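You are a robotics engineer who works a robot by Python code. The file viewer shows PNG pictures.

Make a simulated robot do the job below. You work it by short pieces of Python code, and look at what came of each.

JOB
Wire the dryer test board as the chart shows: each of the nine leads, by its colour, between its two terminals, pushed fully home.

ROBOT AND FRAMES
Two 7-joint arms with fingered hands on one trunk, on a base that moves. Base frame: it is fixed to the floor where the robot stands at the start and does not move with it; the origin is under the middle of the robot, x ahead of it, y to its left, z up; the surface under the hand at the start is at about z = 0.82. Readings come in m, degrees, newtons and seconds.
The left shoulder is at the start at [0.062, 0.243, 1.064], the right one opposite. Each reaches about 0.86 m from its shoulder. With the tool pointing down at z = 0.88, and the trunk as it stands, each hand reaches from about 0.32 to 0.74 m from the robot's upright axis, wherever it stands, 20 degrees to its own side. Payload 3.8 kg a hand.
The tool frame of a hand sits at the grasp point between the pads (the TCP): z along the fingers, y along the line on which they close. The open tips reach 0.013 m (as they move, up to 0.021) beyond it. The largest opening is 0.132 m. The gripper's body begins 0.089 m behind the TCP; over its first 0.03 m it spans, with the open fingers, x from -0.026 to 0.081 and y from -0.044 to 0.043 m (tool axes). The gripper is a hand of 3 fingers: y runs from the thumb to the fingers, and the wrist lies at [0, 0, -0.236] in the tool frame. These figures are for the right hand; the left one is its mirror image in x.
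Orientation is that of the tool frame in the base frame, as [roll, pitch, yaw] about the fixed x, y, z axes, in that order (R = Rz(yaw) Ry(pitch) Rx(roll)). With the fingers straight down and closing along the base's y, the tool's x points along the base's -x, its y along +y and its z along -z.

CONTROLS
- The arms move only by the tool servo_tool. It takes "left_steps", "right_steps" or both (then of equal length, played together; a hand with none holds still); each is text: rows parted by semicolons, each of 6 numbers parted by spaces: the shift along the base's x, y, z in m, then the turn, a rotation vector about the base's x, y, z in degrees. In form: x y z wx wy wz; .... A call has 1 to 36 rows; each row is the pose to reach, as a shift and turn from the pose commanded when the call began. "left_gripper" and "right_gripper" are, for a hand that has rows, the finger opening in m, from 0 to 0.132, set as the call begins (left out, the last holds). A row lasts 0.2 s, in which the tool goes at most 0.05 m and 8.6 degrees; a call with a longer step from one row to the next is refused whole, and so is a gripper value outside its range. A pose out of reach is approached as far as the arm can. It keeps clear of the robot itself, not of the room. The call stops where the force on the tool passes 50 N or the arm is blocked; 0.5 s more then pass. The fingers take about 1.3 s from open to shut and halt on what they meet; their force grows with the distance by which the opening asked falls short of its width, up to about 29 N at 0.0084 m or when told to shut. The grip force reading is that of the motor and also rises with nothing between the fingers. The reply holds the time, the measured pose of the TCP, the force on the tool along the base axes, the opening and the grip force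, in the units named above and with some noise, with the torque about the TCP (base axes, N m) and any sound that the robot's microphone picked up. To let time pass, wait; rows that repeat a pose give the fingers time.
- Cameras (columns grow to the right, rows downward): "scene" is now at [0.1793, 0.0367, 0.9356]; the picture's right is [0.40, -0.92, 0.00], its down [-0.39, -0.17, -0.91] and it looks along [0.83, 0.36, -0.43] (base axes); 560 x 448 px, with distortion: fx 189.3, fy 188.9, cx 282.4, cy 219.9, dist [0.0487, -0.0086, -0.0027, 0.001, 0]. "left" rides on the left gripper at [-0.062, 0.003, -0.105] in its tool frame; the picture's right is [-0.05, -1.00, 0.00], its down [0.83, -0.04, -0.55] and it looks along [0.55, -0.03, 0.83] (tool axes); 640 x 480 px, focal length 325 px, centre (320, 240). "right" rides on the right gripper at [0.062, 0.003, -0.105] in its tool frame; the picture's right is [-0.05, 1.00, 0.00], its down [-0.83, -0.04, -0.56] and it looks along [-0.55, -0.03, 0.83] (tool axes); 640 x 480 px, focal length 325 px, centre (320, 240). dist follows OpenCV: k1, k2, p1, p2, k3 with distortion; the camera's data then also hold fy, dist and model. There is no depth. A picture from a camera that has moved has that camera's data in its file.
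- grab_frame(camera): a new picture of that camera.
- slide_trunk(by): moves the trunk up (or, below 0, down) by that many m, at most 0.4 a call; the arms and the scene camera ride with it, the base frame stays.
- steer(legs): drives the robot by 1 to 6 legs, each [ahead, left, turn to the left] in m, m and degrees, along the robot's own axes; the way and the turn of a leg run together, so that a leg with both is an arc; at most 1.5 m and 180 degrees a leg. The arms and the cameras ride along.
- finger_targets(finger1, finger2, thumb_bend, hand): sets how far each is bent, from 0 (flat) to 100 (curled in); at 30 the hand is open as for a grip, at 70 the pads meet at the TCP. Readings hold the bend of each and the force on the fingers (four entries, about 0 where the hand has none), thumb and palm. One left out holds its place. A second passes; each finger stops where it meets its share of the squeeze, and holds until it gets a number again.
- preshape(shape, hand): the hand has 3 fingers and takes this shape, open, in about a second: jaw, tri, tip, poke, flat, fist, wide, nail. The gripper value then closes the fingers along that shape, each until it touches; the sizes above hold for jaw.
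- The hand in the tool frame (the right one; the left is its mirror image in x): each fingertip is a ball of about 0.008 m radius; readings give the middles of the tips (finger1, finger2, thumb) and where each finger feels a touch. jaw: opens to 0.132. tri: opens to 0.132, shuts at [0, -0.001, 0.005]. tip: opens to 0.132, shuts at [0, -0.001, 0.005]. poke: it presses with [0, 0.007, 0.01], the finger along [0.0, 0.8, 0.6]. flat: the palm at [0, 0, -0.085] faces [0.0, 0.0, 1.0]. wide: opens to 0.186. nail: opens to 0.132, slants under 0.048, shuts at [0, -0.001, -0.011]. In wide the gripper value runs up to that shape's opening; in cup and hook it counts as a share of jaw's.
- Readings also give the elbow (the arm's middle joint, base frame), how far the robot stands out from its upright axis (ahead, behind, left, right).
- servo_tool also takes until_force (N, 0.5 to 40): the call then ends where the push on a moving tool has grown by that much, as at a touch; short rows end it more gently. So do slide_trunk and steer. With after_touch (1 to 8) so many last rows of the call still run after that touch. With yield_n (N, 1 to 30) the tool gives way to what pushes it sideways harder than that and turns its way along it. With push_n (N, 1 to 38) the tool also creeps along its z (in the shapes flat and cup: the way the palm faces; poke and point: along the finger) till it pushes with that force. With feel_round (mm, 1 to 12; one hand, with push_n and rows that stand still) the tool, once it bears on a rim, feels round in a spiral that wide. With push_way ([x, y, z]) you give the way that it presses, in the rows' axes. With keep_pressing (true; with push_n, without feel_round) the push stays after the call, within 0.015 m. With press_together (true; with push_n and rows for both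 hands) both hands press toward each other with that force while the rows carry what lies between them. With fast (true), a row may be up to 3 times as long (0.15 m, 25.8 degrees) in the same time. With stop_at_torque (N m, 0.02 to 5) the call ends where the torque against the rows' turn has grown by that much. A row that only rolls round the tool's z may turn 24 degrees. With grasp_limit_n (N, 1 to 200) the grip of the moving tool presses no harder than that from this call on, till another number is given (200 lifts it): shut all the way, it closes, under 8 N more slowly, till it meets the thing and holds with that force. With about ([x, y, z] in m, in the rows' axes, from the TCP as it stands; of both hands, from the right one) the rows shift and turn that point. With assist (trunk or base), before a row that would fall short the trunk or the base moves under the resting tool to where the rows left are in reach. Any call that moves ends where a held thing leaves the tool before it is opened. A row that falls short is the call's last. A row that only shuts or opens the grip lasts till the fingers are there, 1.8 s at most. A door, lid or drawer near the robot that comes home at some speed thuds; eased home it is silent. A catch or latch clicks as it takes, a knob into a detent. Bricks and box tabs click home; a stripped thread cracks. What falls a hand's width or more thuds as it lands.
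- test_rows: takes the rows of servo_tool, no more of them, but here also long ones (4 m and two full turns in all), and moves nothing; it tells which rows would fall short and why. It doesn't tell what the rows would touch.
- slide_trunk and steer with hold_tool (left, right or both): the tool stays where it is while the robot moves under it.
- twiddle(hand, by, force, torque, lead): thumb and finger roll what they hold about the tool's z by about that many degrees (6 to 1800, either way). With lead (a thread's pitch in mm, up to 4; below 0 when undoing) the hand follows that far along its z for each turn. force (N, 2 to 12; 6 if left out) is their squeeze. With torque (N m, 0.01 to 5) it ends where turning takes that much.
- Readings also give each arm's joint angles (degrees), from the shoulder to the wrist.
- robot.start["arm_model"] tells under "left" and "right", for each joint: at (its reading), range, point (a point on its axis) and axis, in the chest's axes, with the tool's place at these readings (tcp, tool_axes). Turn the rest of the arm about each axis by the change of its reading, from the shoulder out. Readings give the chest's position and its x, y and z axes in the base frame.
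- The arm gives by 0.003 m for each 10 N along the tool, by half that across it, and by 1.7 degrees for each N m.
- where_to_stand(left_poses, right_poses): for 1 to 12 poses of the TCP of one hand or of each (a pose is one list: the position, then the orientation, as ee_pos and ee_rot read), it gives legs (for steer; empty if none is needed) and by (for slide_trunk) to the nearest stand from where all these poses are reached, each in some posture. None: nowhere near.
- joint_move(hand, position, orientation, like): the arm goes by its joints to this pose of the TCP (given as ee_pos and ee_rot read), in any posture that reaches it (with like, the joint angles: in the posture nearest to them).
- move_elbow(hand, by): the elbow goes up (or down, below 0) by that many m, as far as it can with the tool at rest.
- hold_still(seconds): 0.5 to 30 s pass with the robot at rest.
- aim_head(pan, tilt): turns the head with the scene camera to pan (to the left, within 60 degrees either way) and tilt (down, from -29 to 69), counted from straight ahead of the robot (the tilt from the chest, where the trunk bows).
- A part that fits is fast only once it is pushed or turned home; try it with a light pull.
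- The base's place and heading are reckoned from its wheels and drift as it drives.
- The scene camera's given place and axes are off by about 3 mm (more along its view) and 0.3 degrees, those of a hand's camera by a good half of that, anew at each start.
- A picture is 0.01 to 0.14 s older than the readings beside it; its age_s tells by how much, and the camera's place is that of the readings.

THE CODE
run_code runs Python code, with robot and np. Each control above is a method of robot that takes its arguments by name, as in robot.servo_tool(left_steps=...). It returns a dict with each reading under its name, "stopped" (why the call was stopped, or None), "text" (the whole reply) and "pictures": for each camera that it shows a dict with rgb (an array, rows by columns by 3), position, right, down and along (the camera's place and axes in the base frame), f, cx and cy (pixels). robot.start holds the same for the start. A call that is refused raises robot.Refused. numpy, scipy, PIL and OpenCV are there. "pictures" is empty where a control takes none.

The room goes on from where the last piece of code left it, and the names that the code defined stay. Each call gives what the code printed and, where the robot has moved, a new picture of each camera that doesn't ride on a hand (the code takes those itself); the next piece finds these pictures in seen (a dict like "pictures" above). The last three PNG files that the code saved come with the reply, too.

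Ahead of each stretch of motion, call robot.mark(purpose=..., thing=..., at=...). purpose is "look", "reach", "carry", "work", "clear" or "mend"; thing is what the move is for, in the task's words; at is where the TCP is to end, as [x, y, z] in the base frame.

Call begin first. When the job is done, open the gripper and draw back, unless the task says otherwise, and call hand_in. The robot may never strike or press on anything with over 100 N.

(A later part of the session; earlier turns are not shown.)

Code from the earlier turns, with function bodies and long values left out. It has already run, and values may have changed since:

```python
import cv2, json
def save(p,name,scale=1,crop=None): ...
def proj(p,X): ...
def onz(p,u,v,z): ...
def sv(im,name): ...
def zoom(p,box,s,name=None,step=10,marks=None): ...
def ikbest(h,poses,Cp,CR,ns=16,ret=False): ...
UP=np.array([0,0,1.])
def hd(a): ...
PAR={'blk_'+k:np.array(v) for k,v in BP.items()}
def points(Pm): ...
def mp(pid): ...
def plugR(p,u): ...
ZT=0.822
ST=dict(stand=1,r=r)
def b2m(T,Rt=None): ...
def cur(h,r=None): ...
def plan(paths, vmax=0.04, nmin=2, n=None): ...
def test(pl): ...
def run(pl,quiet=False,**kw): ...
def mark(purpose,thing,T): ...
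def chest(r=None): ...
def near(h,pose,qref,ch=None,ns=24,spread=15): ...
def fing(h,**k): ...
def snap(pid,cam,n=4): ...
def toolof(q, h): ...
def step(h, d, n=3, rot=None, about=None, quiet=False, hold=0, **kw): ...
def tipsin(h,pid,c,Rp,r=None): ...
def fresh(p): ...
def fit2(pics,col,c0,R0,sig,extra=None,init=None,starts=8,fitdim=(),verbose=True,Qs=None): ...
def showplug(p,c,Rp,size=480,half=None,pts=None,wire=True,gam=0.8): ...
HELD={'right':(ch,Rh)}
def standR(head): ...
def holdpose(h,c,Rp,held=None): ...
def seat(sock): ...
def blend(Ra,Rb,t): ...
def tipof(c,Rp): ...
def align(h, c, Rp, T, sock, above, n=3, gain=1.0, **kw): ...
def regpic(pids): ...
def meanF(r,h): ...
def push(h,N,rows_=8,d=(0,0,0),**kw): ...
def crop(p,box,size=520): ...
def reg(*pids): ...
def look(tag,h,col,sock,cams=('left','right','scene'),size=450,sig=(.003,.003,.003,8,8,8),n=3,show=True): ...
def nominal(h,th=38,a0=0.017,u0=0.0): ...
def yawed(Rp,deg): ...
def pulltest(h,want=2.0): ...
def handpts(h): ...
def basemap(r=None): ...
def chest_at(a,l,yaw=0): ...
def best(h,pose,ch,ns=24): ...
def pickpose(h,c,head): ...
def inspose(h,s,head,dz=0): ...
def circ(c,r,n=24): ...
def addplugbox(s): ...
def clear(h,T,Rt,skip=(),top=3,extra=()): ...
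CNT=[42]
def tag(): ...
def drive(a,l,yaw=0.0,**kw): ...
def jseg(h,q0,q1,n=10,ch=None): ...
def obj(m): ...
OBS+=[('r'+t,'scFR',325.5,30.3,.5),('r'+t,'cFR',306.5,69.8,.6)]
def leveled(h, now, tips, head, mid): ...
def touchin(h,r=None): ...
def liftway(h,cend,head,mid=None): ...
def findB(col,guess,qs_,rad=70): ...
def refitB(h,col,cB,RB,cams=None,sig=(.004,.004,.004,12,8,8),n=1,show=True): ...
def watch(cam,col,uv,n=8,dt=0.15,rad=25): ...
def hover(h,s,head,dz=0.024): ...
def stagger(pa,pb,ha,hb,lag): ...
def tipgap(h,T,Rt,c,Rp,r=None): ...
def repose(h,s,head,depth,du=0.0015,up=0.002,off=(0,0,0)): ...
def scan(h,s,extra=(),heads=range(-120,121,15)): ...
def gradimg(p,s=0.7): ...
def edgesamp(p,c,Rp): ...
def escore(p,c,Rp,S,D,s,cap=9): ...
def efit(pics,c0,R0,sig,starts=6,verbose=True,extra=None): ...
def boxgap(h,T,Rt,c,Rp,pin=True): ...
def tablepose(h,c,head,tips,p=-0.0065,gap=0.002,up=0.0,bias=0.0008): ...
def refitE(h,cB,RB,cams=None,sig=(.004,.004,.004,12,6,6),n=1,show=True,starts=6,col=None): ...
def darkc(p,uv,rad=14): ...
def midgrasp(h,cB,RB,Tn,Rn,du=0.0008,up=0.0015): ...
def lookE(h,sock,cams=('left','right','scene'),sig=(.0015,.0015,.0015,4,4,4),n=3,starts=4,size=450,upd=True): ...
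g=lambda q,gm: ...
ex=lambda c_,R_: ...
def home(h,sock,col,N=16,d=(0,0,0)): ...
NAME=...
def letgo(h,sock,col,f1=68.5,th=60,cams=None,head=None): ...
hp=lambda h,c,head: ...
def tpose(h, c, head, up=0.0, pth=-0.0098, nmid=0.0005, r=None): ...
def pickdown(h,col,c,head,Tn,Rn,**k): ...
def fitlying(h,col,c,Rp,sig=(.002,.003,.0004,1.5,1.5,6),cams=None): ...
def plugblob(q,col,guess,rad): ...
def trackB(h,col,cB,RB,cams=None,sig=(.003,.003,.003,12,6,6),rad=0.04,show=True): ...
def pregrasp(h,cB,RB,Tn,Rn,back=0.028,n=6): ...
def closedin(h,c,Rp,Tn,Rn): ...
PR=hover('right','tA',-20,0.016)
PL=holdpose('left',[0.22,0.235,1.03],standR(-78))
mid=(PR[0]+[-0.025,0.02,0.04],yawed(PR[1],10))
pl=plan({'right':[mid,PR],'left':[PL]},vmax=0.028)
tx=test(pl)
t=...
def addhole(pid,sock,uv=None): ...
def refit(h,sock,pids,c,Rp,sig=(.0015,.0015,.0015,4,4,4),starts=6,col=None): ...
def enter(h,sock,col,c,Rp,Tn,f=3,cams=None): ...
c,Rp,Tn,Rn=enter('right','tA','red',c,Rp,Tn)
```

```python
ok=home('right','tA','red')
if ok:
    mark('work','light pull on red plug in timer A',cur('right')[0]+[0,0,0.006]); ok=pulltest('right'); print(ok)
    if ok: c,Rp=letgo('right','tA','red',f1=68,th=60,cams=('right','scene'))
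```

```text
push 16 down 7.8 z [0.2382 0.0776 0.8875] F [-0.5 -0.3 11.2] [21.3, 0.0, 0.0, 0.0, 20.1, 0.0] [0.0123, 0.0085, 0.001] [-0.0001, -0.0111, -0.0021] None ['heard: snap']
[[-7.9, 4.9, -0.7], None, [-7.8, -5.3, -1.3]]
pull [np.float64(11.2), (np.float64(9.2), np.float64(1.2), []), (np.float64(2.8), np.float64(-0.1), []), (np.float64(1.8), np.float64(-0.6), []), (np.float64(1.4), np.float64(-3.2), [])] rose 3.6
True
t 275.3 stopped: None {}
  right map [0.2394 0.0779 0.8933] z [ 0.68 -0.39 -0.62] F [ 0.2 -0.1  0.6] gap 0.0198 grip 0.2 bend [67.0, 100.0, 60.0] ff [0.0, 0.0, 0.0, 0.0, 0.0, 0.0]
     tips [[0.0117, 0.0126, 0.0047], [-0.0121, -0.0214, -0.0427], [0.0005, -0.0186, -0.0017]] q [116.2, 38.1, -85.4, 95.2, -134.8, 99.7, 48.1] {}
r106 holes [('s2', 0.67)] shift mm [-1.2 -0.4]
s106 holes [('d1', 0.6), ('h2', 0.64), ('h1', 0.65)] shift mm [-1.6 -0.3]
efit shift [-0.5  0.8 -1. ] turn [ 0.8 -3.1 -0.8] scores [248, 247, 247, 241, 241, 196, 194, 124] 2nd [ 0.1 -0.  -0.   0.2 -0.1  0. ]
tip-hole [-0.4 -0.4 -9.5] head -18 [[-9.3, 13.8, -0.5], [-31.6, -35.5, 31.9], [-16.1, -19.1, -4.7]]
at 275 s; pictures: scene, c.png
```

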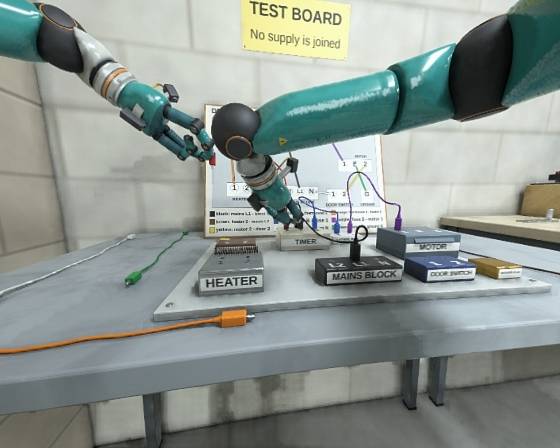

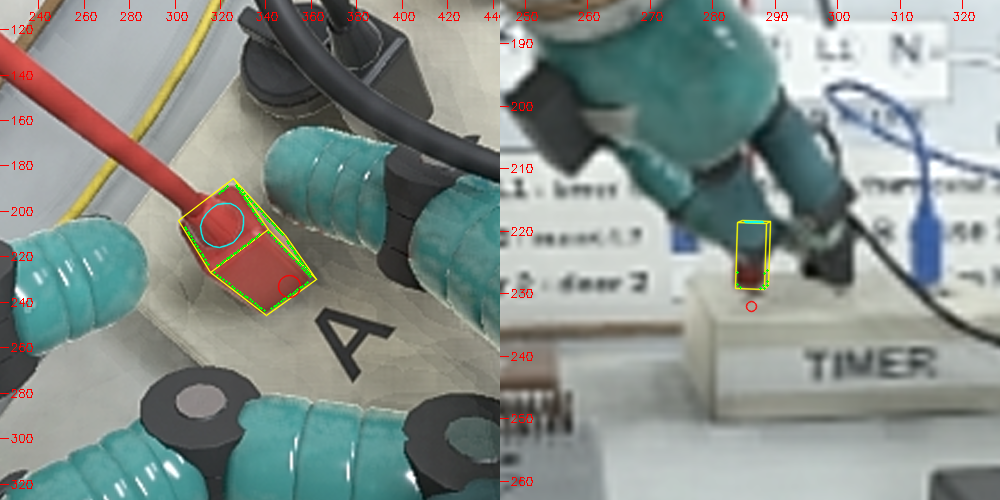

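```python
TR,RR=cur('right')
WR=[(TR+[-0.010,0.004,0.001],RR),(TR-hd(-28)*0.04+[0,0,0.010],RR),hp('right',[0.16,0.115,0.945],-10),hp('right',[0.125,0.095,0.995],35),hp('right',[0.085,0.06,1.015],65)]
pR=plan({'right':WR},vmax=0.035)['right']
for hl in(-90,-75,-60): print(hl,clear('left',*holdpose('left',seat('s2'),standR(hl)),top=3),best('left',holdpose('left',seat('s2'),standR(hl)),chest()))
PL=hover('left','s2',-75,0.016); pL=plan({'left':[(PL[0]+[0.003,0.015,0.05],PL[1]),PL]},vmax=0.025)['left']
pl=stagger(pR,pL,'right','left',8); tx=test(pl); print(len(pR),len(pL),tx); print([clear('right',*p,top=1)[0] for p in pR][:5]); print([round(float(np.linalg.norm(a[0]-b[0])),2) for a,b in zip(pl['left'],pl['right'])])
if tx.startswith('every'):
    mark('carry','red lead to thermostat 2',PL[0]); r=run(pl)
    t=tag(); c,Rp,Tn,Rn=look(t,'left','red','s2',cams=('left','right','scene'),sig=(.003,.003,.003,12,12,8)); HELD['left']=(Rn.T@(c-Tn),Rn.T@Rp)
    c,Rp,Tn,Rn=refit('left','s2',['l'+t,'r'+t,'s'+t],c,Rp); print(touchin('left'))
    sv(np.hstack([np.asarray(mp('r'+t)['rgb']).astype(np.uint8),np.asarray(mp('l'+t)['rgb']).astype(np.uint8)]),'a.png')
```

```text
-90 [('thermo/f2m', 6), ('board/f2m', 33), ('table/f2m', 44)] (58, [92, 57, -60, 86, -62, 49, -113], 1.02)
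-75 [('thermo/f2m', 7), ('board/f2m', 33), ('table/f2m', 44)] (45, [74, 48, -33, 99, -100, 58, -83], 0.93)
-60 [('thermo/f2m', 6), ('board/f2m', 33), ('coil/lamp', 42)] (34, [78, 55, -46, 109, -119, 50, -49], 0.96)
15 9 every row is in reach
left fingertips at the last pose, as now bent (base frame): [[0.58, 0.445, 0.904], [0.529, 0.466, 0.924], [0.556, 0.439, 0.906]]
right fingertips at the last pose, as now bent (base frame): [[0.483, 0.309, 1.018], [0.426, 0.292, 1.041], [0.451, 0.323, 1.023]]
[('plug_tA/f1', -2), ('plug_tA/f1', 17), ('timer/f1', 43), ('coil/f2m', 65), ('coil/f2m', 80)]
[0.21, 0.2, 0.18, 0.17, 0.16, 0.16, 0.17, 0.17, 0.17, 0.17, 0.16, 0.17, 0.18, 0.19, 0.2, 0.2, 0.21]
t 279.1 stopped: None {"left joints allow a turn about the tool's z of": [90.0, -360.0], "right joints allow a turn about the tool's z of": [220.0, -120.0]}
  >> left joints allow a turn about the tool's z of: [90.0, -360.0]
  >> right joints allow a turn about the tool's z of: [220.0, -120.0]
  right map [0.0839 0.0548 1.0171] z [ 0.46  0.64 -0.61] F [ 0.6 -0.1 -0.8] gap 0.0177 grip 0.0 bend [68.0, 100.0, 61.0] ff [0.0, 0.2, 0.0, 0.0, 0.0, 0.0]
     tips [[0.0126, 0.0111, 0.0051], [-0.0121, -0.0214, -0.0427], [0.0003, -0.0177, -0.0021]] q [126.7, 95.7, -87.1, 133.5, -85.1, 33.1, -49.3] {}
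  left map [0.1999 0.1771 0.9004] z [ 0.3  -0.74 -0.6 ] F [ 0.7 -0.8 -0.2] gap 0.0091 grip 8.3 bend [72.0, 100.0, 61.0] ff [8.3, 0.1, 0.1, 0.0, 8.4, 0.0]
     tips [[-0.0124, 0.0063, 0.0019], [0.0121, -0.0214, -0.0431], [0.0003, -0.0135, -0.0036]] q [101.3, 64.7, -74.0, 100.2, -76.6, 31.7, -81.7] {'left_touch': [[-0.0088, 0.0011, 0.0014], None, [-0.004, -0.0094, -0.0013]]}
   off target mm [ 0.4 -0.7  0.9] deg 0.4
   off target mm [ 0.9 -1.6  2.7] deg 0.18
l107 holes [('G', 0.62), ('d2', 0.73), ('L2', 0.87)] shift mm [-1.8 -2.7]
r107 holes [('s2', 0.84)] shift mm [ 0.8 -0.7]
s107 holes [('G', 0.57), ('h2', 0.69), ('h1', 0.68), ('s2', 0.56)] shift mm [-2.1 -0.4]
red shift [ 1.5  0.3 -0.2] turn [ 3.  -2.2  1.8] sd [0.2 0.1 0.1] [1.3 0.6 0.5] n [(86, 195), (47, 55), (14, 16)] rms 0.59 {}
  tip-hole mm [-1.5 -0.8 17.3] axis [-0.041  0.029 -0.999]
efit shift [-0.3 -0.2  0.4] turn [1.3 1.2 1. ] scores [268, 268, 268, 267, 267, 266] 2nd [ 0.   0.  -0.   0.1 -0.  -0. ]
  tip-hole mm [-1.7 -1.  17.6] axis [-0.053  0.005 -0.999]
[[-6.4, -5.6, 2.2], None, [-7.7, 6.2, 1.9]]
at 279 s; pictures: scene, f.png, a.png
```

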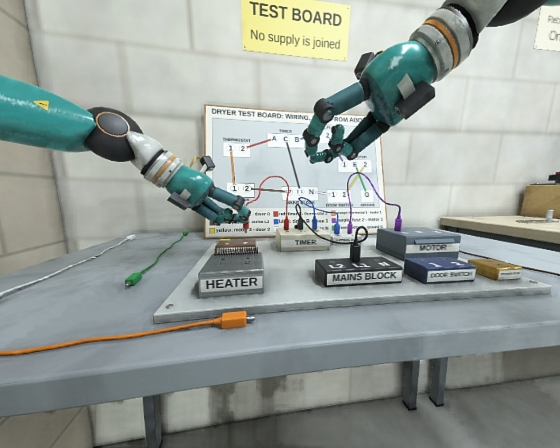

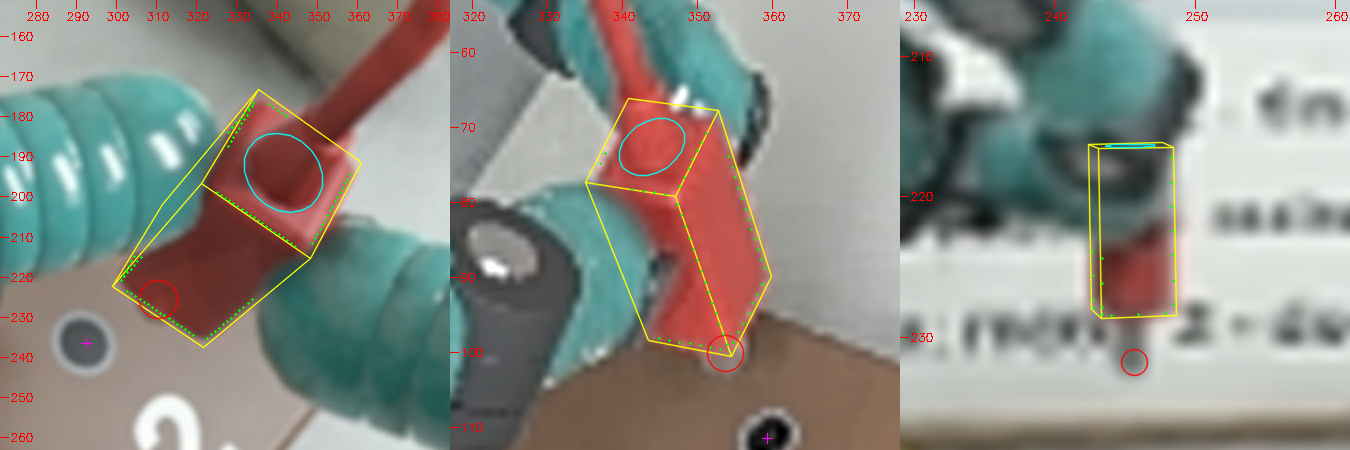

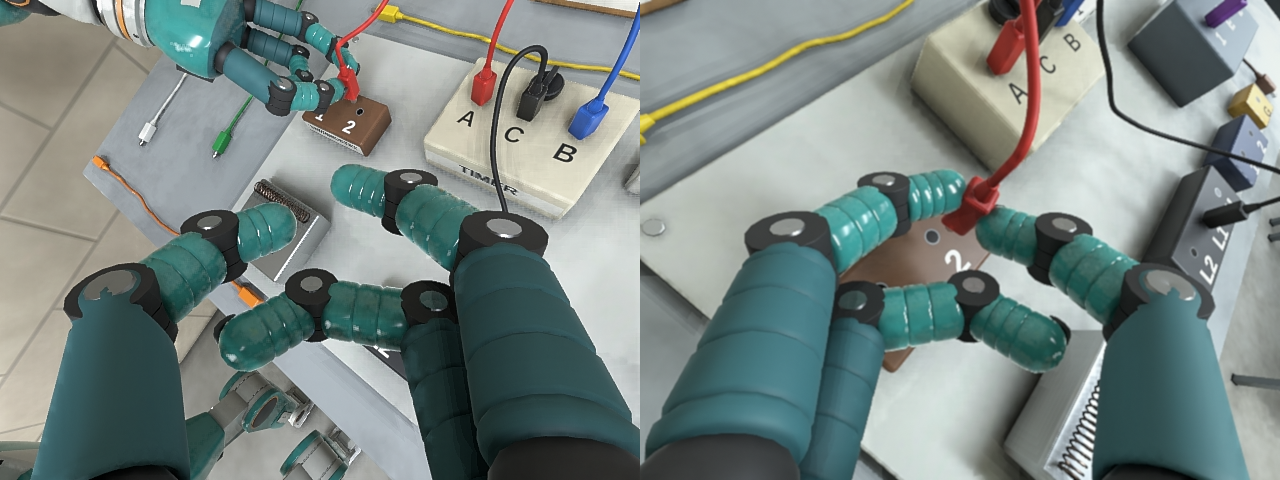

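```python
c,Rp,Tn,Rn=enter('left','s2','red',c+[-0.0003,0,0],Rp,Tn,f=2.5)
```

```text
align mm [  2.    1.  -14.6] tilt [-0.3 -3.   0. ]
went down 5.0 stopped in row 6 (le [-0.6  0.5 -0.7] [8.4, 0.0, 0.1, 0.0, 8.5, 0.1] [[-0.0124, 0.0063, 0.0019], [0.0121, -0.0214, -0.0431], [0.0003, -0.0135, -0.0036]]
l108 holes [('N', 0.78), ('L2', 0.89), ('s1', 0.76)] shift mm [-1.  -1.3]
r108 no holes
efit shift [-0.  -0.2 -0.6] turn [-3.1  2.9  1.6] scores [195, 195, 195, 195] 2nd [ 0. -0.  0. -0.  0. -0.]
  tip-hole mm [-0.3  0.  -3. ] prior [-0.2  1.9 -3.1] axis [-0.021 -0.056 -0.998] head -75.7
[[-7.0, -4.8, 2.0], None, [-6.4, 5.9, 0.2]] [('thermo/f2m', 7), ('board/f2m', 33), ('table/f2m', 44)]
at 282 s; pictures: scene, f.png
```

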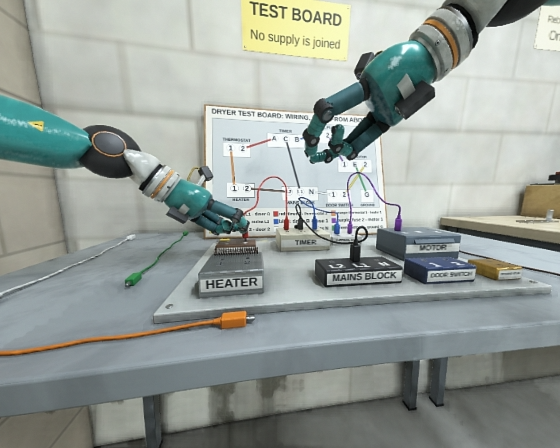

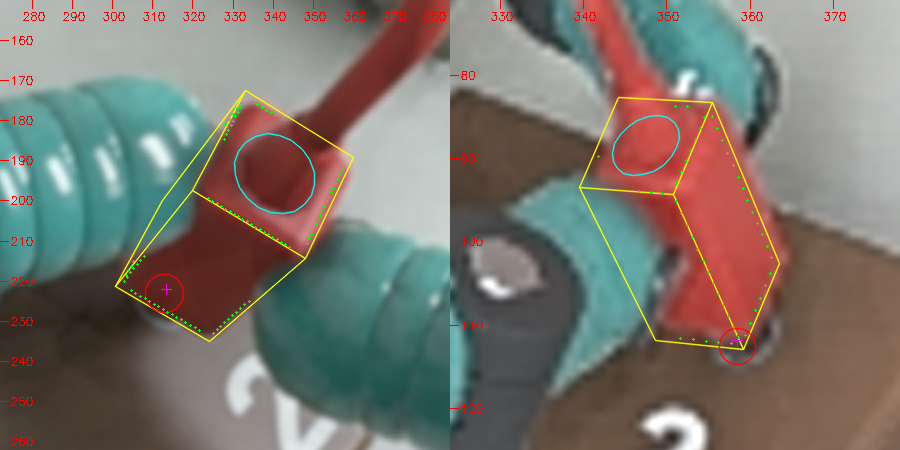

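```python
HELD['left']=(Rn.T@(c-Tn),Rn.T@Rp)
mark('work','press red plug home in thermostat 2',cur('left')[0]+[0,0,-0.008])
r=push('left',8,5,d=(0,-0.0005,0)); print(touchin('left'))
c,Rp,Tn,Rn=lookE('left','s2',cams=('left','right'),sig=(.002,.002,.002,5,6,5),starts=6,n=1); print(touchin('left'),clear('left',Tn,Rn))
```

```text
push 8 down 1.6 z [0.2003 0.1775 0.8775] F [-0.6  1.1  6.2] [9.1, 0.0, 0.1, 0.0, 9.8, 0.0] [-0.0124, 0.0063, 0.0019] [0.0003, -0.0135, -0.0036] None []
[[-6.2, -5.7, 2.6], None, [-6.8, 7.0, 1.4]]
l109 holes [('N', 0.82), ('L2', 0.89)] shift mm [-1.3 -2.7]
r109 no holes
efit shift [-1.8  0.2  1. ] turn [ 0.9 -2.   0.3] scores [206, 205, 202, 202, 159, 149] 2nd [ 0. -0. -0.  0. -0. -0.]
  tip-hole mm [-0.1 -0.4 -3.8] prior [ 0.6 -2.1 -5.6] axis [-0.026 -0.025 -0.999] head -76.8
[[-4.3, -5.8, 1.8], None, [-4.9, 6.9, 0.5]] [('thermo/f2m', 12), ('board/f2m', 38), ('table/f2m', 49)]
at 283 s; pictures: scene, f.png
```

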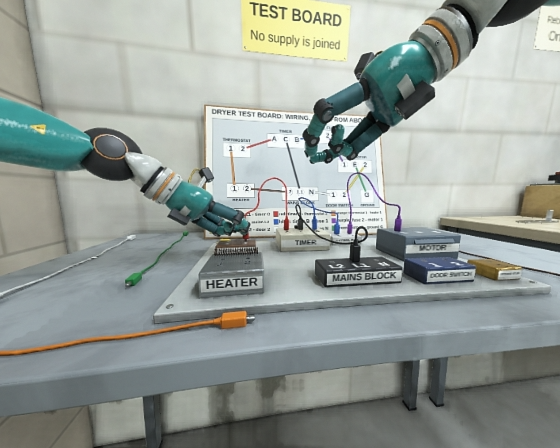

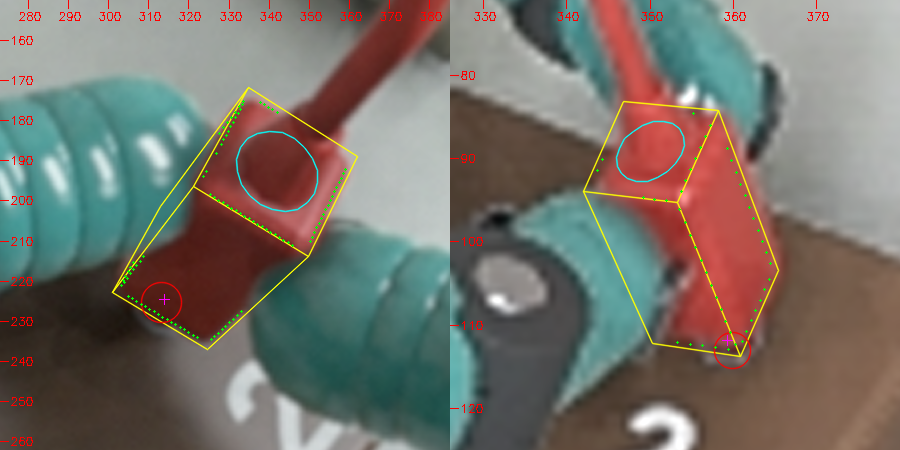

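```python
ok=home('left','s2','red')
c,Rp,Tn,Rn=lookE('left','s2',cams=('left','right'),sig=(.003,.002,.002,6,6,5),starts=6,n=1,upd=False)
```

```text
push 16 down 14.2 z [0.1992 0.1778 0.8633] F [-0.7  1.4 10. ] [10.3, 0.1, 0.0, 0.0, 18.5, 0.0] [-0.0124, 0.0063, 0.0019] [0.0002, -0.0149, -0.0024] None ['heard: snap']
[[-4.8, -5.7, 1.4], None, [0.2, 8.0, -0.8]]
l110 holes [('L2', 0.87), ('s1', 0.71)] shift mm [-1.7 -1.4]
r110 holes [('s1', 0.87)] shift mm [-0.7 -1.1]
efit shift [-6.8  0.4 -0.9] turn [-3.7 -2.6 -2. ] scores [155, 129, 92, 70, 66, 63] 2nd [ 1.6 -1.5  1.6  0.5 -1.9 -1.1]
  tip-hole mm [ -0.1   0.7 -10.7] prior [ -0.5   0.2 -17.5] axis [-0.     0.022 -1.   ] head -73.2
at 286 s; pictures: scene, f.png
```

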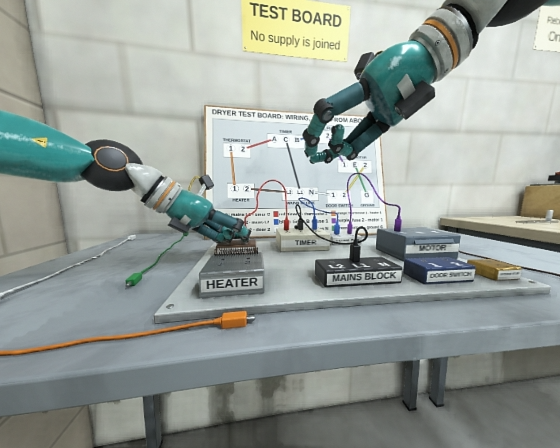

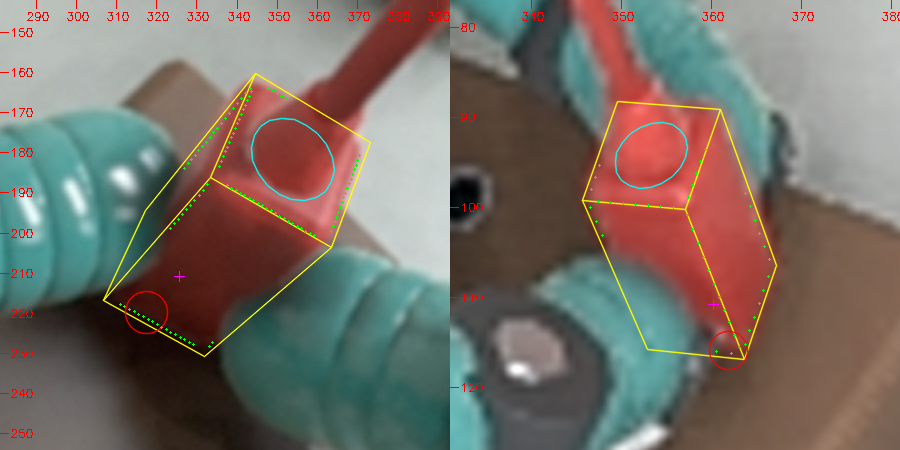

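```python
HELD['left']=(Rn.T@(c-Tn),Rn.T@Rp)
mark('work','light pull on red plug in thermostat 2',cur('left')[0]+[0,0,0.006]); ok=pulltest('left'); print(ok)
if ok: c,Rp=letgo('left','s2','red',f1=66,th=60,cams=('left','right'))
ch=chest()
print(best('left',tpose('left',(-0.014,0.53),90),ch),best('right',tpose('right',(-0.015,0.176),270),ch))
hs=range(-105,106,15)
scan('left','s1',(),range(-105,1,15)); scan('right','h1',(),range(15,136,15)); scan('right','h2',('h1',),range(-30,136,15)); scan('left','h2',('h1',),range(-60,46,15)); scan('left','L2',(),range(-120,16,15)); scan('right','L2',(),range(-45,31,15))
```

```text
pull [np.float64(10.0), (np.float64(8.4), np.float64(2.8), []), (np.float64(4.0), np.float64(-3.2), [])] rose 0.9
True
t 288.7 stopped: None {}
  left map [0.2006 0.1794 0.8666] z [ 0.33 -0.74 -0.58] F [-0.8 -0.1  1.3] gap 0.0215 grip 0.0 bend [66.0, 100.0, 61.0] ff [0.1, 0.0, 0.0, 0.0, 0.0, 0.1]
     tips [[-0.0114, 0.0142, 0.005], [0.0119, -0.0223, -0.0438], [0.0004, -0.0193, -0.0008]] q [97.4, 63.9, -75.1, 100.6, -82.3, 26.5, -82.1] {}
l111 holes [('L2', 0.88), ('s1', 0.75)] shift mm [ 0.1 -0.7]
r111 holes [('s1', 0.87)] shift mm [ 0.3 -0.4]
efit shift [ 0.3 -0.8  0.4] turn [ 0.4 -0.   0.9] scores [236, 235, 235, 235, 235, 234, 227, 224] 2nd [ 0.   0.  -0.  -0.1 -0.  -0. ]
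tip-hole [  0.3   0.6 -10.3] head -74 [[4.0, -19.1, 2.0], [-17.6, 29.4, 39.9], [-0.4, 16.6, 0.8]]
(6, [120, 83, -106, 137, -107, 99, -72], 1.15) (23, [141, 11, -108, 90, -67, 92, -55], 1.18)
left s1 () -105:11(thermo/th) -90:11(thermo/th) -75:11(thermo/th) -60:11(thermo/th) -45:11(thermo/th) -30:5(plug_s2/thm) -15:-1(plug_s2/thm) 0:-8(wire_s2/thm)
right h1 () 15:9(coil/f1) 30:6(coil/f1) 45:4(coil/f1) 60:2(coil/f1m) 75:1(coil/f1m) 90:-1(coil/f2m) 105:-3(coil/f2m) 120:-2(coil/f2m) 135:-1(coil/f2m)
right h2 ('h1',) -30:-7(wire_h1/thm) -15:-14(wire_h1/thm) 0:-8(wire_h1/thm) 15:-1(plug_h1/thm) 30:5(plug_h1/thm) 45:4(coil/f1) 60:3(coil/f1) 75:1(coil/f1) 90:0(coil/f1) 105:0(coil/f1) 120:0(coil/f1) 135:0(coil/f1)
left h2 ('h1',) -60:-8(plug_h1/f1m) -45:-14(plug_h1/f1m) -30:-12(plug_h1/f1m) -15:-3(plug_h1/f1m) 0:4(plug_h1/f1) 15:8(coil/th) 30:5(coil/th) 45:3(coil/th)
left L2 () -120:10(mains/th) -105:10(mains/th) -90:10(mains/th) -75:10(mains/th) -60:10(mains/th) -45:10(mains/th) -30:5(plug_L1/thm) -15:-1(plug_L1/thm) 0:-8(wire_L1/thm) 15:-14(wire_L1/thm)
right L2 () -45:10(mains/th) -30:10(mains/th) -15:9(plug_L1/f1) 0:4(plug_L1/f1) 15:-3(plug_L1/f1m) 30:-12(plug_L1/f1m)
at 289 s; pictures: scene, c.png
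```

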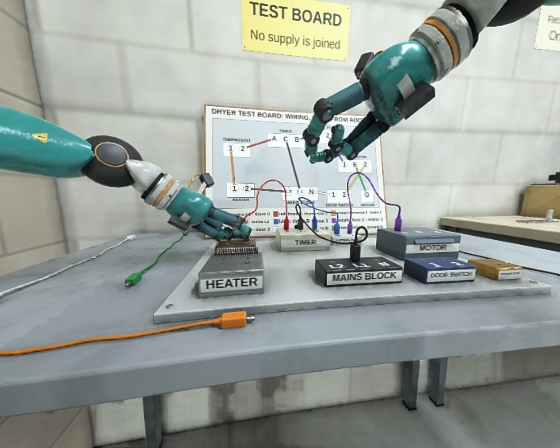

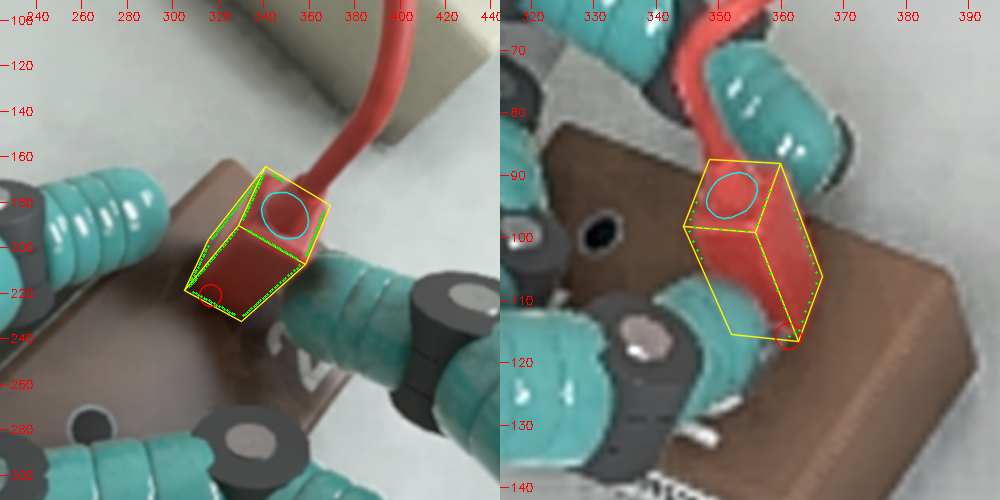

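```python
for D in(0.40,0.45,0.50):
    for bl in(0.10,0.165,0.22):
        ch=chest_at(-D,bl)
        o=[best('left',tpose('left',(-0.014,0.53),90),ch,40),best('right',inspose('right','h1',20),ch,40),best('left',inspose('left','s1',-70),ch),best('left',tpose('left',(0.11,0.338),180),ch)]
        print(D,bl,[None if x is None else x[0] for x in o],o[0],o[1])
t=str(CNT[0]); qr=fresh(mp('r'+t)); co=onz(qr,101,162,ZT+0.0053); print(co)
co,Ro=fit2([qr,fresh(mp('r97'))],'orange',co,plugR(hd(90),UP),(.006,.006,.0004,1,1,10)); print(co,np.degrees(np.arctan2(Ro[1,0],Ro[0,0])))
sv(np.hstack([showplug(qr,co,Ro,450,half=25),showplug(mp('r97'),co,Ro,450,half=25)]),'c.png')
```

```text
0.4 0.1 [7, 23, 39, 12] (7, [93, 95, -79, 136, -114, 102, -87], 1.12) (23, [138, 22, -104, 121, -131, 85, 65], 1.19)
0.4 0.165 [7, 12, 39, 13] (7, [122, 82, -109, 137, -106, 98, -71], 1.16) (12, [136, 32, -106, 132, -137, 87, 65], 1.19)
0.4 0.22 [8, 3, 40, 12] (8, [127, 70, -112, 135, -99, 97, -62], 1.17) (3, [132, 42, -107, 140, -143, 88, 63], 1.18)
0.45 0.1 [18, 28, 52, None] (18, [116, 90, -104, 126, -112, 94, -89], 1.15) (28, [133, 26, -101, 114, -135, 82, 54], 1.17)
0.45 0.165 [17, 19, 52, None] (17, [123, 79, -109, 127, -106, 96, -78], 1.16) (19, [132, 36, -104, 125, -140, 82, 56], 1.17)
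0.45 0.22 [18, 11, 53, None] (18, [126, 69, -110, 125, -100, 96, -70], 1.17) (11, [122, 48, -98, 133, -146, 85, 48], 1.14)
0.5 0.1 [22, 28, 66, None] (22, [117, 84, -104, 115, -110, 92, -94], 1.15) (28, [131, 28, -102, 106, -136, 75, 48], 1.16)
0.5 0.165 [19, 23, 66, None] (19, [120, 75, -105, 115, -106, 95, -85], 1.15) (23, [131, 38, -105, 117, -140, 74, 50], 1.17)
0.5 0.22 [20, 18, 68, None] (20, [125, 66, -109, 114, -100, 95, -78], 1.16) (18, [121, 50, -97, 124, -146, 77, 41], 1.13)
[-0.01423076  0.52827359  0.8273    ]
orange shift [1.  0.9 0.1] turn [ 0.3 -0.   2.8] sd [1.  0.3 0.4] [1.1 1.  1.5] n [(33, 69), (40, 76)] rms 0.58 {}
[-0.01508757  0.52924785  0.82736046] 92.7614474994923
at 289 s; pictures: c.png
```

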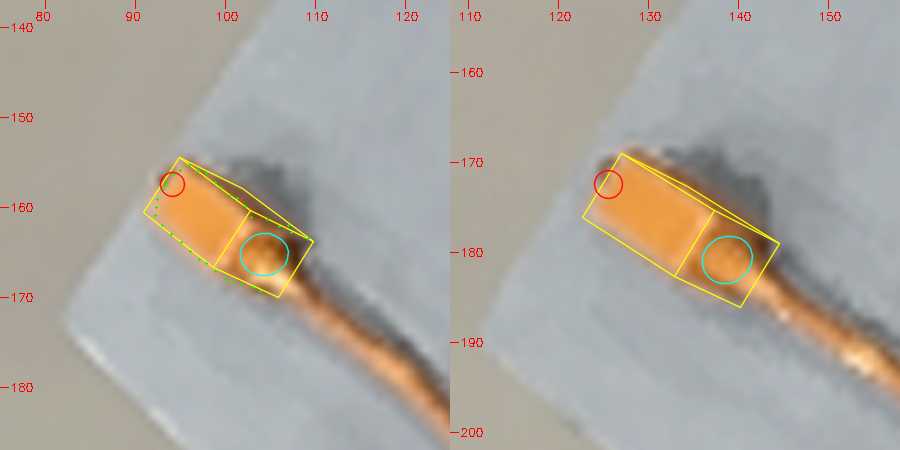

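```python
TL,RL=cur('left'); ho=92.0; K=tpose('left',co,ho,up=0.018)
WL=[(TL+[-0.002,0.010,0.006],RL),(TL+[-0.012,0.04,0.03],RL),(np.array([0.15,0.30,0.95]),blend(RL,K[1],0.3)),(np.array([0.05,0.46,0.94]),blend(RL,K[1],0.85)),(K[0]+[0.004,-0.006,0.04],K[1]),K]
pl=plan({'left':WL},vmax=0.035); print(len(pl['left']),test(pl)); print([clear('left',*p,top=1)[0] for p in pl['left']][:6])
K0=tpose('left',co,ho,up=-0.002); print(test(plan({'left':WL+[K0]},vmax=0.035)))
print(test(plan({'right':[hp('right',[0.03,0.2,1.0],80),hp('right',[0.06,0.2,0.95],40),inspose('right','h1',22,-0.005)]})))
```

```text
18 every row is in reach
left fingertips at the last pose, as now bent (base frame): [[0.336, 0.772, 0.847], [0.292, 0.741, 0.885], [0.302, 0.76, 0.846]]
[('plug_s2/th', 1), ('plug_s2/th', 19), ('thermo/th', 45), ('thermo/th', 68), ('thermo/th', 86), ('coil/thm', 100)]
every row is in reach
left fingertips at the last pose, as now bent (base frame): [[0.336, 0.772, 0.827], [0.292, 0.741, 0.865], [0.302, 0.76, 0.826]]
every row is in reach
right fingertips at the last pose, as now bent (base frame): [[0.441, 0.437, 0.878], [0.388, 0.461, 0.9], [0.427, 0.465, 0.883]]
at 289 s; pictures: scene
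```

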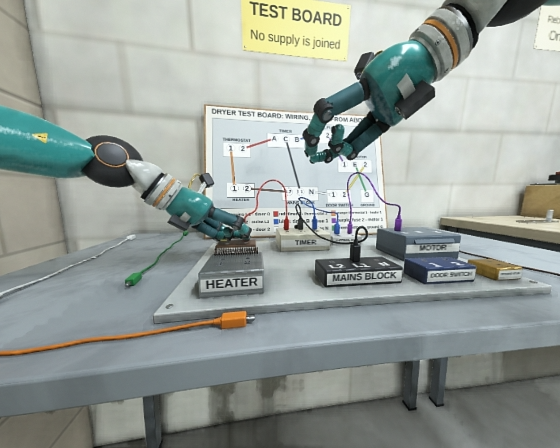

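```python
print({k:v for k,v in ST['r'].items() if 'elbow' in k or 'stands' in k})
q=np.array(ST['r']['left_joint angles'])
for p in pl['left'][::3]+[K]:
    o=near('left',p,q,ns=30); 
    if o: q=o[1]; print(p[0].round(2),o)
Q,ok,marg,el=ikbest('left',[K],*chest(),ns=80,ret=True); m=ok&(Q[:,5]>0); print(el[m].min(0),el[m].max(0))
# where is the wall
qs=fresh(mp('s'+str(CNT[0]-4))); save(qs,'a.png',2)
```

```text
{'left_elbow': [0.2771, 0.8313, 1.0532], 'right_elbow': [0.2429, -0.1174, 1.1791], 'stands out': [0.643, 0.28, 0.5, 0.583]}
[0.2  0.19 0.87] (42, array([ 97.5,  65.7, -74.7, 101.3, -79.7,  27.1, -84.3]), array([-0.057,  0.6  ,  1.062]))
[0.17 0.26 0.93] (36, array([ 98.4,  76.5, -65.9, 107.9, -75.6,  43.1, -85.2]), array([-0.094,  0.639,  1.095]))
[0.14 0.31 0.95] (35, array([108.6,  77.3, -65.6, 108.7, -79.4,  71. , -81.7]), array([-0.092,  0.631,  1.132]))
[0.1  0.38 0.95] (26, array([119.6,  78.8, -76.2, 113.2, -82.3,  88.9, -82.3]), array([-0.097,  0.627,  1.165]))
[0.05 0.46 0.94] (16, array([134.9,  81.4, -98.3, 123.4, -86. ,  98.5, -80.6]), array([-0.116,  0.627,  1.204]))
[-0.01  0.52  0.89] (7, array([ 132.3,   84.8, -109.4,  136.8,  -97.2,  101.8,  -73.5]), array([-0.128,  0.643,  1.189]))
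[-0.02  0.53  0.85] (7, array([ 125.5,   83.7, -109.2,  137. , -102.7,   99.5,  -71.1]), array([-0.12 ,  0.644,  1.17 ]))
[-0.13917581  0.57423842  1.16340502] [-0.11852883  0.64693698  1.25194756]
at 289 s; pictures: a.png
```

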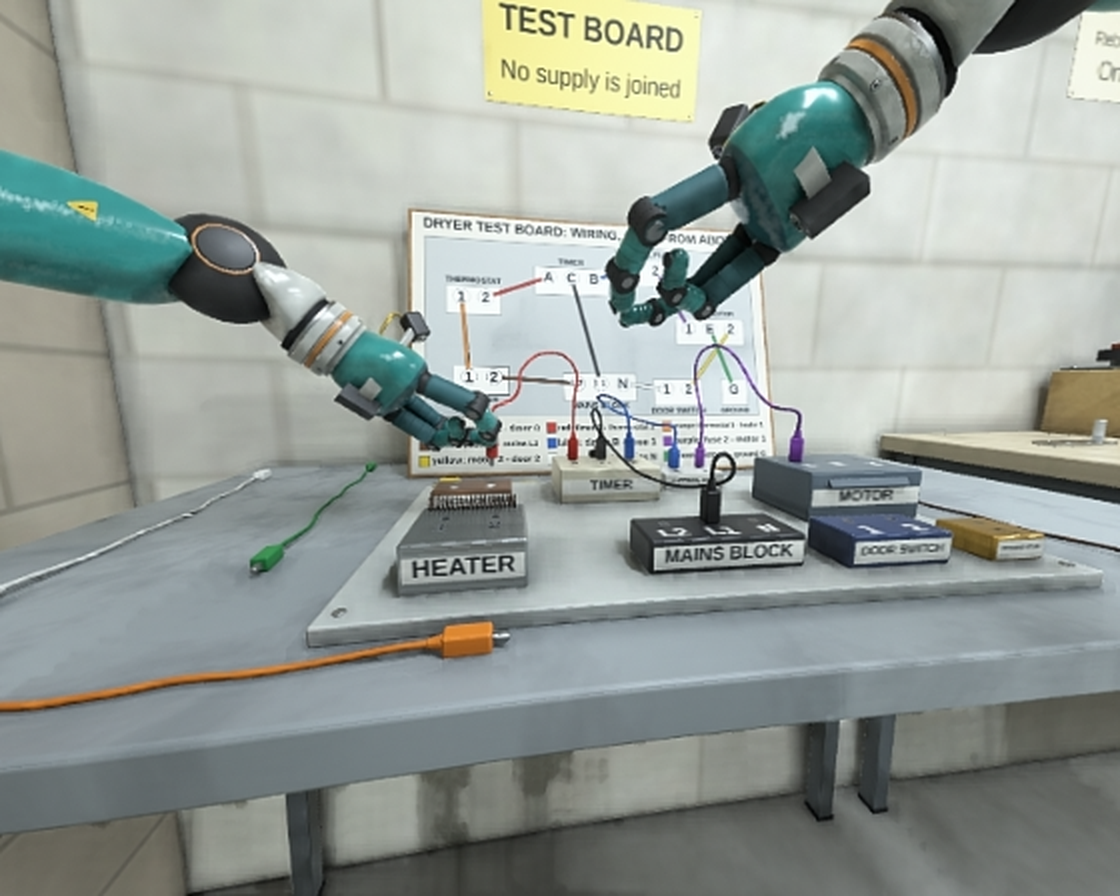

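```python
q=mp('l69'); print([onz(q,u,v,0).round(3) for u,v in[(268,60),(250,125),(237,170)]])
q=qs; print([onz(q,u,v,0).round(3) for u,v in[(94,437),(88,400)]])
sv(np.hstack([zoom(mp('l69'),(180,40,330,200),4,step=20),zoom(qs,(0,288,150,448),4,step=20)]),'a.png')
```

```text
[array([-0.848,  0.76 ,  0.   ]), array([-1.258,  0.753,  0.   ]), array([-1.723,  0.749,  0.   ])]
[array([0.546, 0.785, 0.   ]), array([ 0.704,  0.922, -0.   ])]
at 289 s; pictures: a.png
```

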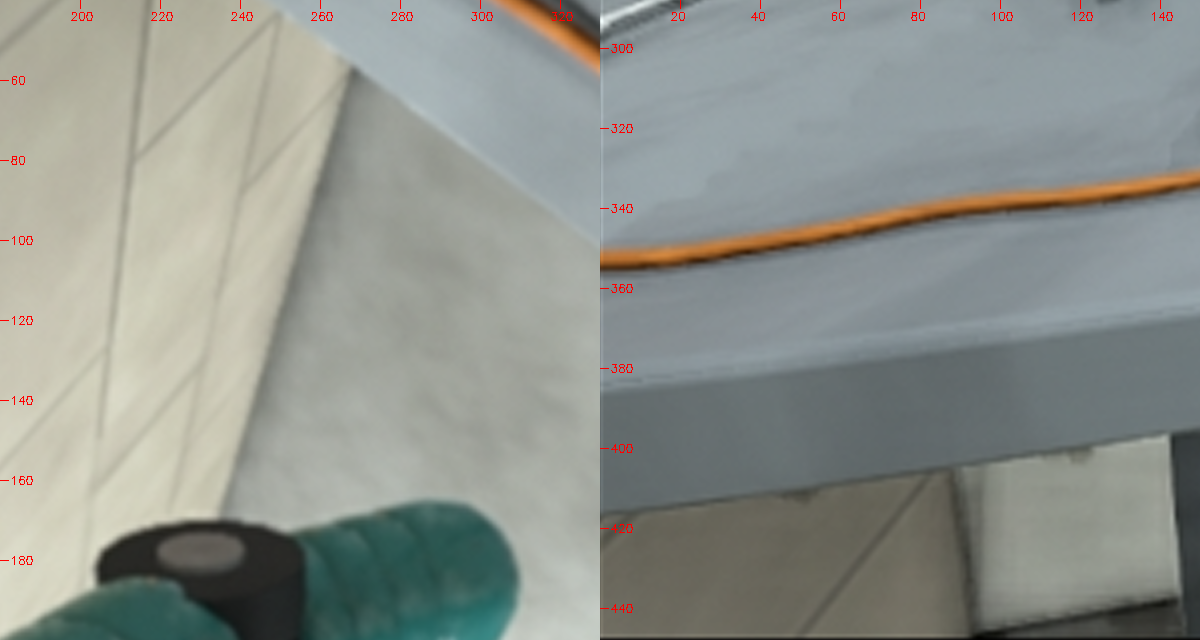

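```python
waitR=hp('right',[0.005,0.10,1.0],90)
pl=plan({'left':WL,'right':[hp('right',[0.04,0.07,1.03],80),waitR]},vmax=0.035); tx=test(pl); print(tx)
if tx.startswith('every'):
    mark('reach','orange lead plug',K[0]-[0,0,0.018]); r=run(pl); print(b2m(np.array(r['left_elbow'])),r['stands out'])
    t=tag(); snap('l'+t,'left',3); ql,=reg('l'+t)
    co,Ro=fit2([ql],'orange',co,Ro,(.004,.004,.0003,1,1,8)); co,Ro=efit([ql],co,Ro,(.002,.002,.0003,1,1,4),starts=3); ho=np.degrees(np.arctan2(Ro[1,0],Ro[0,0])); print(tipsin('left','l'+t,co,Ro),co,ho)
    sv(showplug(ql,co,Ro,600,half=130),'c.png'); Tn,Rn=toolof(ql,'left')
```

```text
every row is in reach
left fingertips at the last pose, as now bent (base frame): [[0.336, 0.772, 0.847], [0.292, 0.741, 0.885], [0.302, 0.76, 0.846]]
right fingertips at the last pose, as now bent (base frame): [[0.4, 0.349, 1.003], [0.357, 0.309, 1.025], [0.368, 0.347, 1.008]]
t 292.7 stopped: None {"left joints allow a turn about the tool's z of": [100.0, -240.0], "right joints allow a turn about the tool's z of": [290.0, -90.0]}
  >> left joints allow a turn about the tool's z of: [100.0, -240.0]
  >> right joints allow a turn about the tool's z of: [290.0, -90.0]
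  left map [-0.018   0.5276  0.85  ] z [ 0.07  0.59 -0.81] F [ 0.3 -0.6  0.1] gap 0.0208 grip 0.0 bend [66.0, 100.0, 61.0] ff [0.0, 0.0, 0.0, 0.0, 0.0, 0.1]
     tips [[-0.0114, 0.0142, 0.005], [0.0119, -0.0223, -0.0438], [0.0004, -0.0193, -0.0008]] q [114.2, 85.3, -95.8, 137.7, -104.2, 104.7, -72.2] {}
  right map [0.0063 0.0957 1.0008] z [ 0.15  0.78 -0.61] F [-0.1  0.4 -0.7] gap 0.0177 grip 0.1 bend [68.0, 100.0, 61.0] ff [0.0, 0.1, 0.0, 0.0, 0.1, 0.0]
     tips [[0.0126, 0.0111, 0.0051], [-0.0121, -0.0214, -0.0427], [0.0003, -0.0177, -0.0021]] q [120.4, 94.2, -81.9, 135.1, -55.9, 33.5, -89.6] {}
   off target mm [-1.9  1.1 -2.9] deg 0.15
   off target mm [ 0.8  0.4 -0.4] deg 0.24
[-0.12445065  0.65647516  1.1403    ] [0.459, 0.28, 0.565, 0.581]
l112 no holes
orange shift [-1.2 -0.3 -0. ] turn [-1.5  0.1 -3.2] sd [0.4 0.1 0.3] [0.8 0.6 0.3] n [(139, 225)] rms 0.43 {}
efit shift [-0.8 -0.5  0.2] turn [ 0.6 -1.   0.3] scores [191, 185, 185] 2nd [ 1.1  0.2 -0.1 -0.1  0.9  0. ]
[[  1.2 -14.7  17.8]
 [-24.5  31.3  56.3]
 [ -6.9  20.4  16.8]] [-0.0142561   0.52731444  0.82751938] 89.90826434610092
at 293 s; pictures: scene, c.png
```

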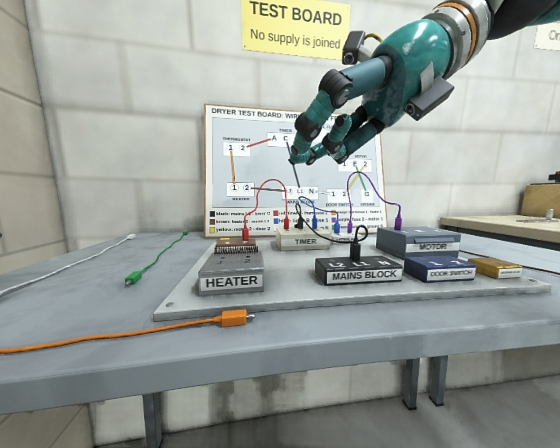

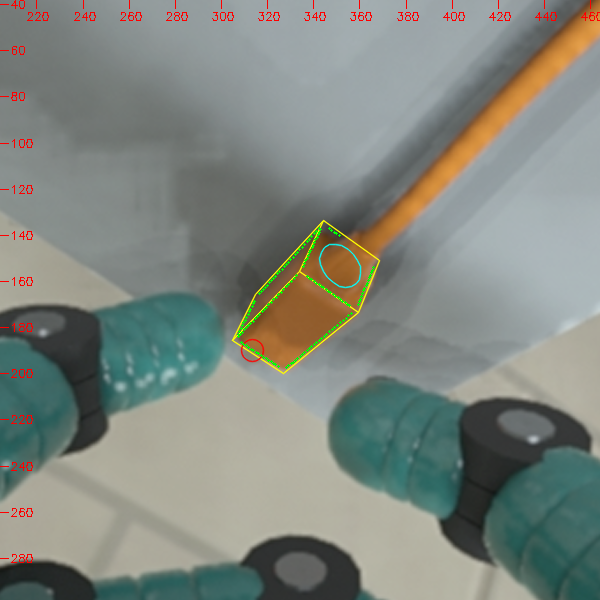

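```python
r=pickdown('left','orange',co,ho,Tn,Rn)
co,Ro,Tn,Rn=fitlying('left','orange',co,Ro)
if meanF(r,'left')[2]<4:
    r=fing('left',finger1=82,thumb_bend=62)
    co,Ro,Tn,Rn=fitlying('left','orange',co,Ro,sig=(.002,.003,.001,8,4,8),cams=('left',)); HELD['left']=(Rn.T@(co-Tn),Rn.T@Ro); print(touchin('left'))
```

```text
move [  2.7  -3.2 -15.1] [ 0.   0.2 -2.1]
stopped in row 9 (left hand): the force on the tool changed by as much as was asked; the commanded pose now lies on the row's line, as far along as the tool got [-0.016   0.5227  0.8356] [-0.1 -0.1 -0.2] [0.0, 0.1, 0.0, 0.0, 0.0, 0.0] [[-0.0114, 0.0142, 0.005], [0.0119, -0.0223, -0.0438], [-0.0001, -0.0178, -0.0031]]
l113 no holes
efit shift [-0.2  0.7  0.1] turn [-1.  -0.6 -0.3] scores [198, 198, 190, 188, 188] 2nd [-0.1 -0.   0.   0.  -0.  -0. ]
[[-3.8, -17.3, 3.1], [-27.7, 28.4, 43.0], [-12.0, 16.6, 5.2]] [-0.015   0.5271  0.8276] 89.6
t 296.2 stopped: None {}
  left map [-0.0161  0.5228  0.8357] z [ 0.08  0.58 -0.81] F [ 0.   0.3 -0.6] gap 0.0084 grip 15.1 bend [73.0, 100.0, 61.0] ff [15.4, 0.0, 0.1, 0.0, 15.4, 0.1]
     tips [[-0.0118, 0.0028, 0.0001], [0.0119, -0.0223, -0.0438], [-0.0001, -0.0178, -0.0031]] q [112.3, 83.6, -96.4, 137.2, -106.5, 103.6, -72.6] {'left_touch': [[-0.0093, -0.001, -0.0003], None, [-0.004, -0.0122, -0.0013]]}
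l114 no holes
efit shift [-0.8  4.2 -0.8] turn [ 4.8  0.2 -0.8] scores [106, 101, 93, 47, 42] 2nd [-0.   0.3 -0.  -0.3 -0.  -0.7]
[[-10.1, -11.1, 5.1], [-27.3, 27.6, 41.6], [-11.3, 12.8, 4.9]] [-0.0191  0.5263  0.8267] 88.8
[[-9.9, -6.5, 5.1], None, [-10.9, 5.8, 3.9]]
at 296 s; pictures: scene, c.png
```

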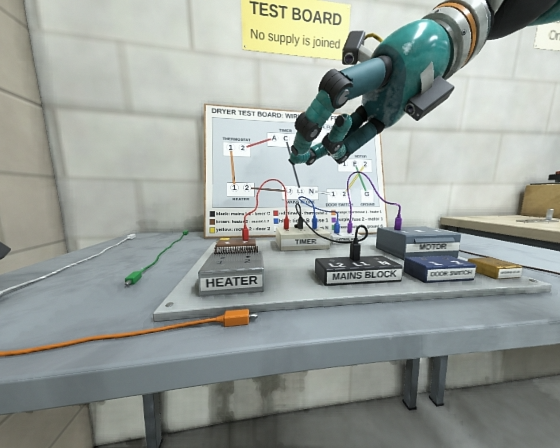

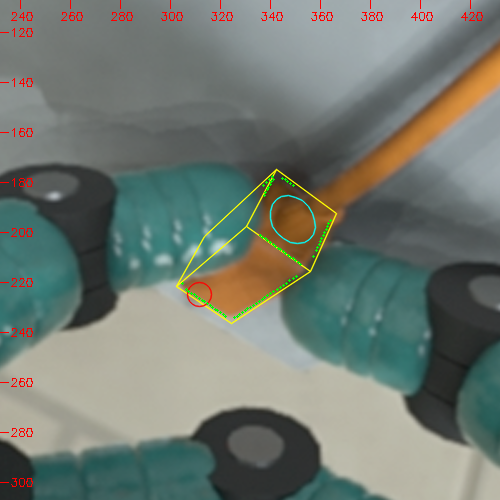

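```python
t=str(CNT[0]); ql=fresh(mp('l'+t))
c2,R2=fit2([ql],'orange',co,Ro,(.003,.003,.002,8,6,8)); print(tipsin('left','l'+t,c2,R2).tolist(),c2,R2[:,0])
c3,R3=efit([ql],c2+[0,0,0.001],R2,(.003,.003,.002,8,6,8),starts=10); print(tipsin('left','l'+t,c3,R3).tolist(),c3,R3[:,0])
g=lambda q,gm:dict(q,rgb=255*(np.asarray(q['rgb'])/255.)**gm)
sv(np.hstack([zoom(g(ql,0.7),(290,155,390,255),5),zoom(g(mp('l76'),0.6),(290,155,390,255),5),zoom(g(mp('l96'),0.7),(290,155,390,255),5)]),'c.png')
```

```text
orange shift [ 1.1  0.6 -0.8] turn [-9.1 -1.1 -5.1] sd [1.3 0.4 0.9] [2.4 1.3 0.8] n [(78, 164)] rms 0.39 {}
[[-9.9, -13.4, 4.2], [-29.5, 17.4, 46.5], [-13.2, 10.0, 7.8]] [-0.01972348  0.52741469  0.82588443] [0.1096312  0.99291264 0.0458856 ]
efit shift [-0.3 -0.4 -0.8] turn [6.  0.6 4.4] scores [105, 105, 105, 101, 101, 94, 93, 92, 91, 79] 2nd [-0.3 -0.1  0.2  0.2  0.1  0.1]
[[-10.7, -11.6, 5.1], [-28.1, 24.8, 43.7], [-12.2, 12.2, 6.2]] [-0.01926387  0.527135    0.82615986] [0.03302126 0.99895752 0.03151949]
at 296 s; pictures: c.png
```

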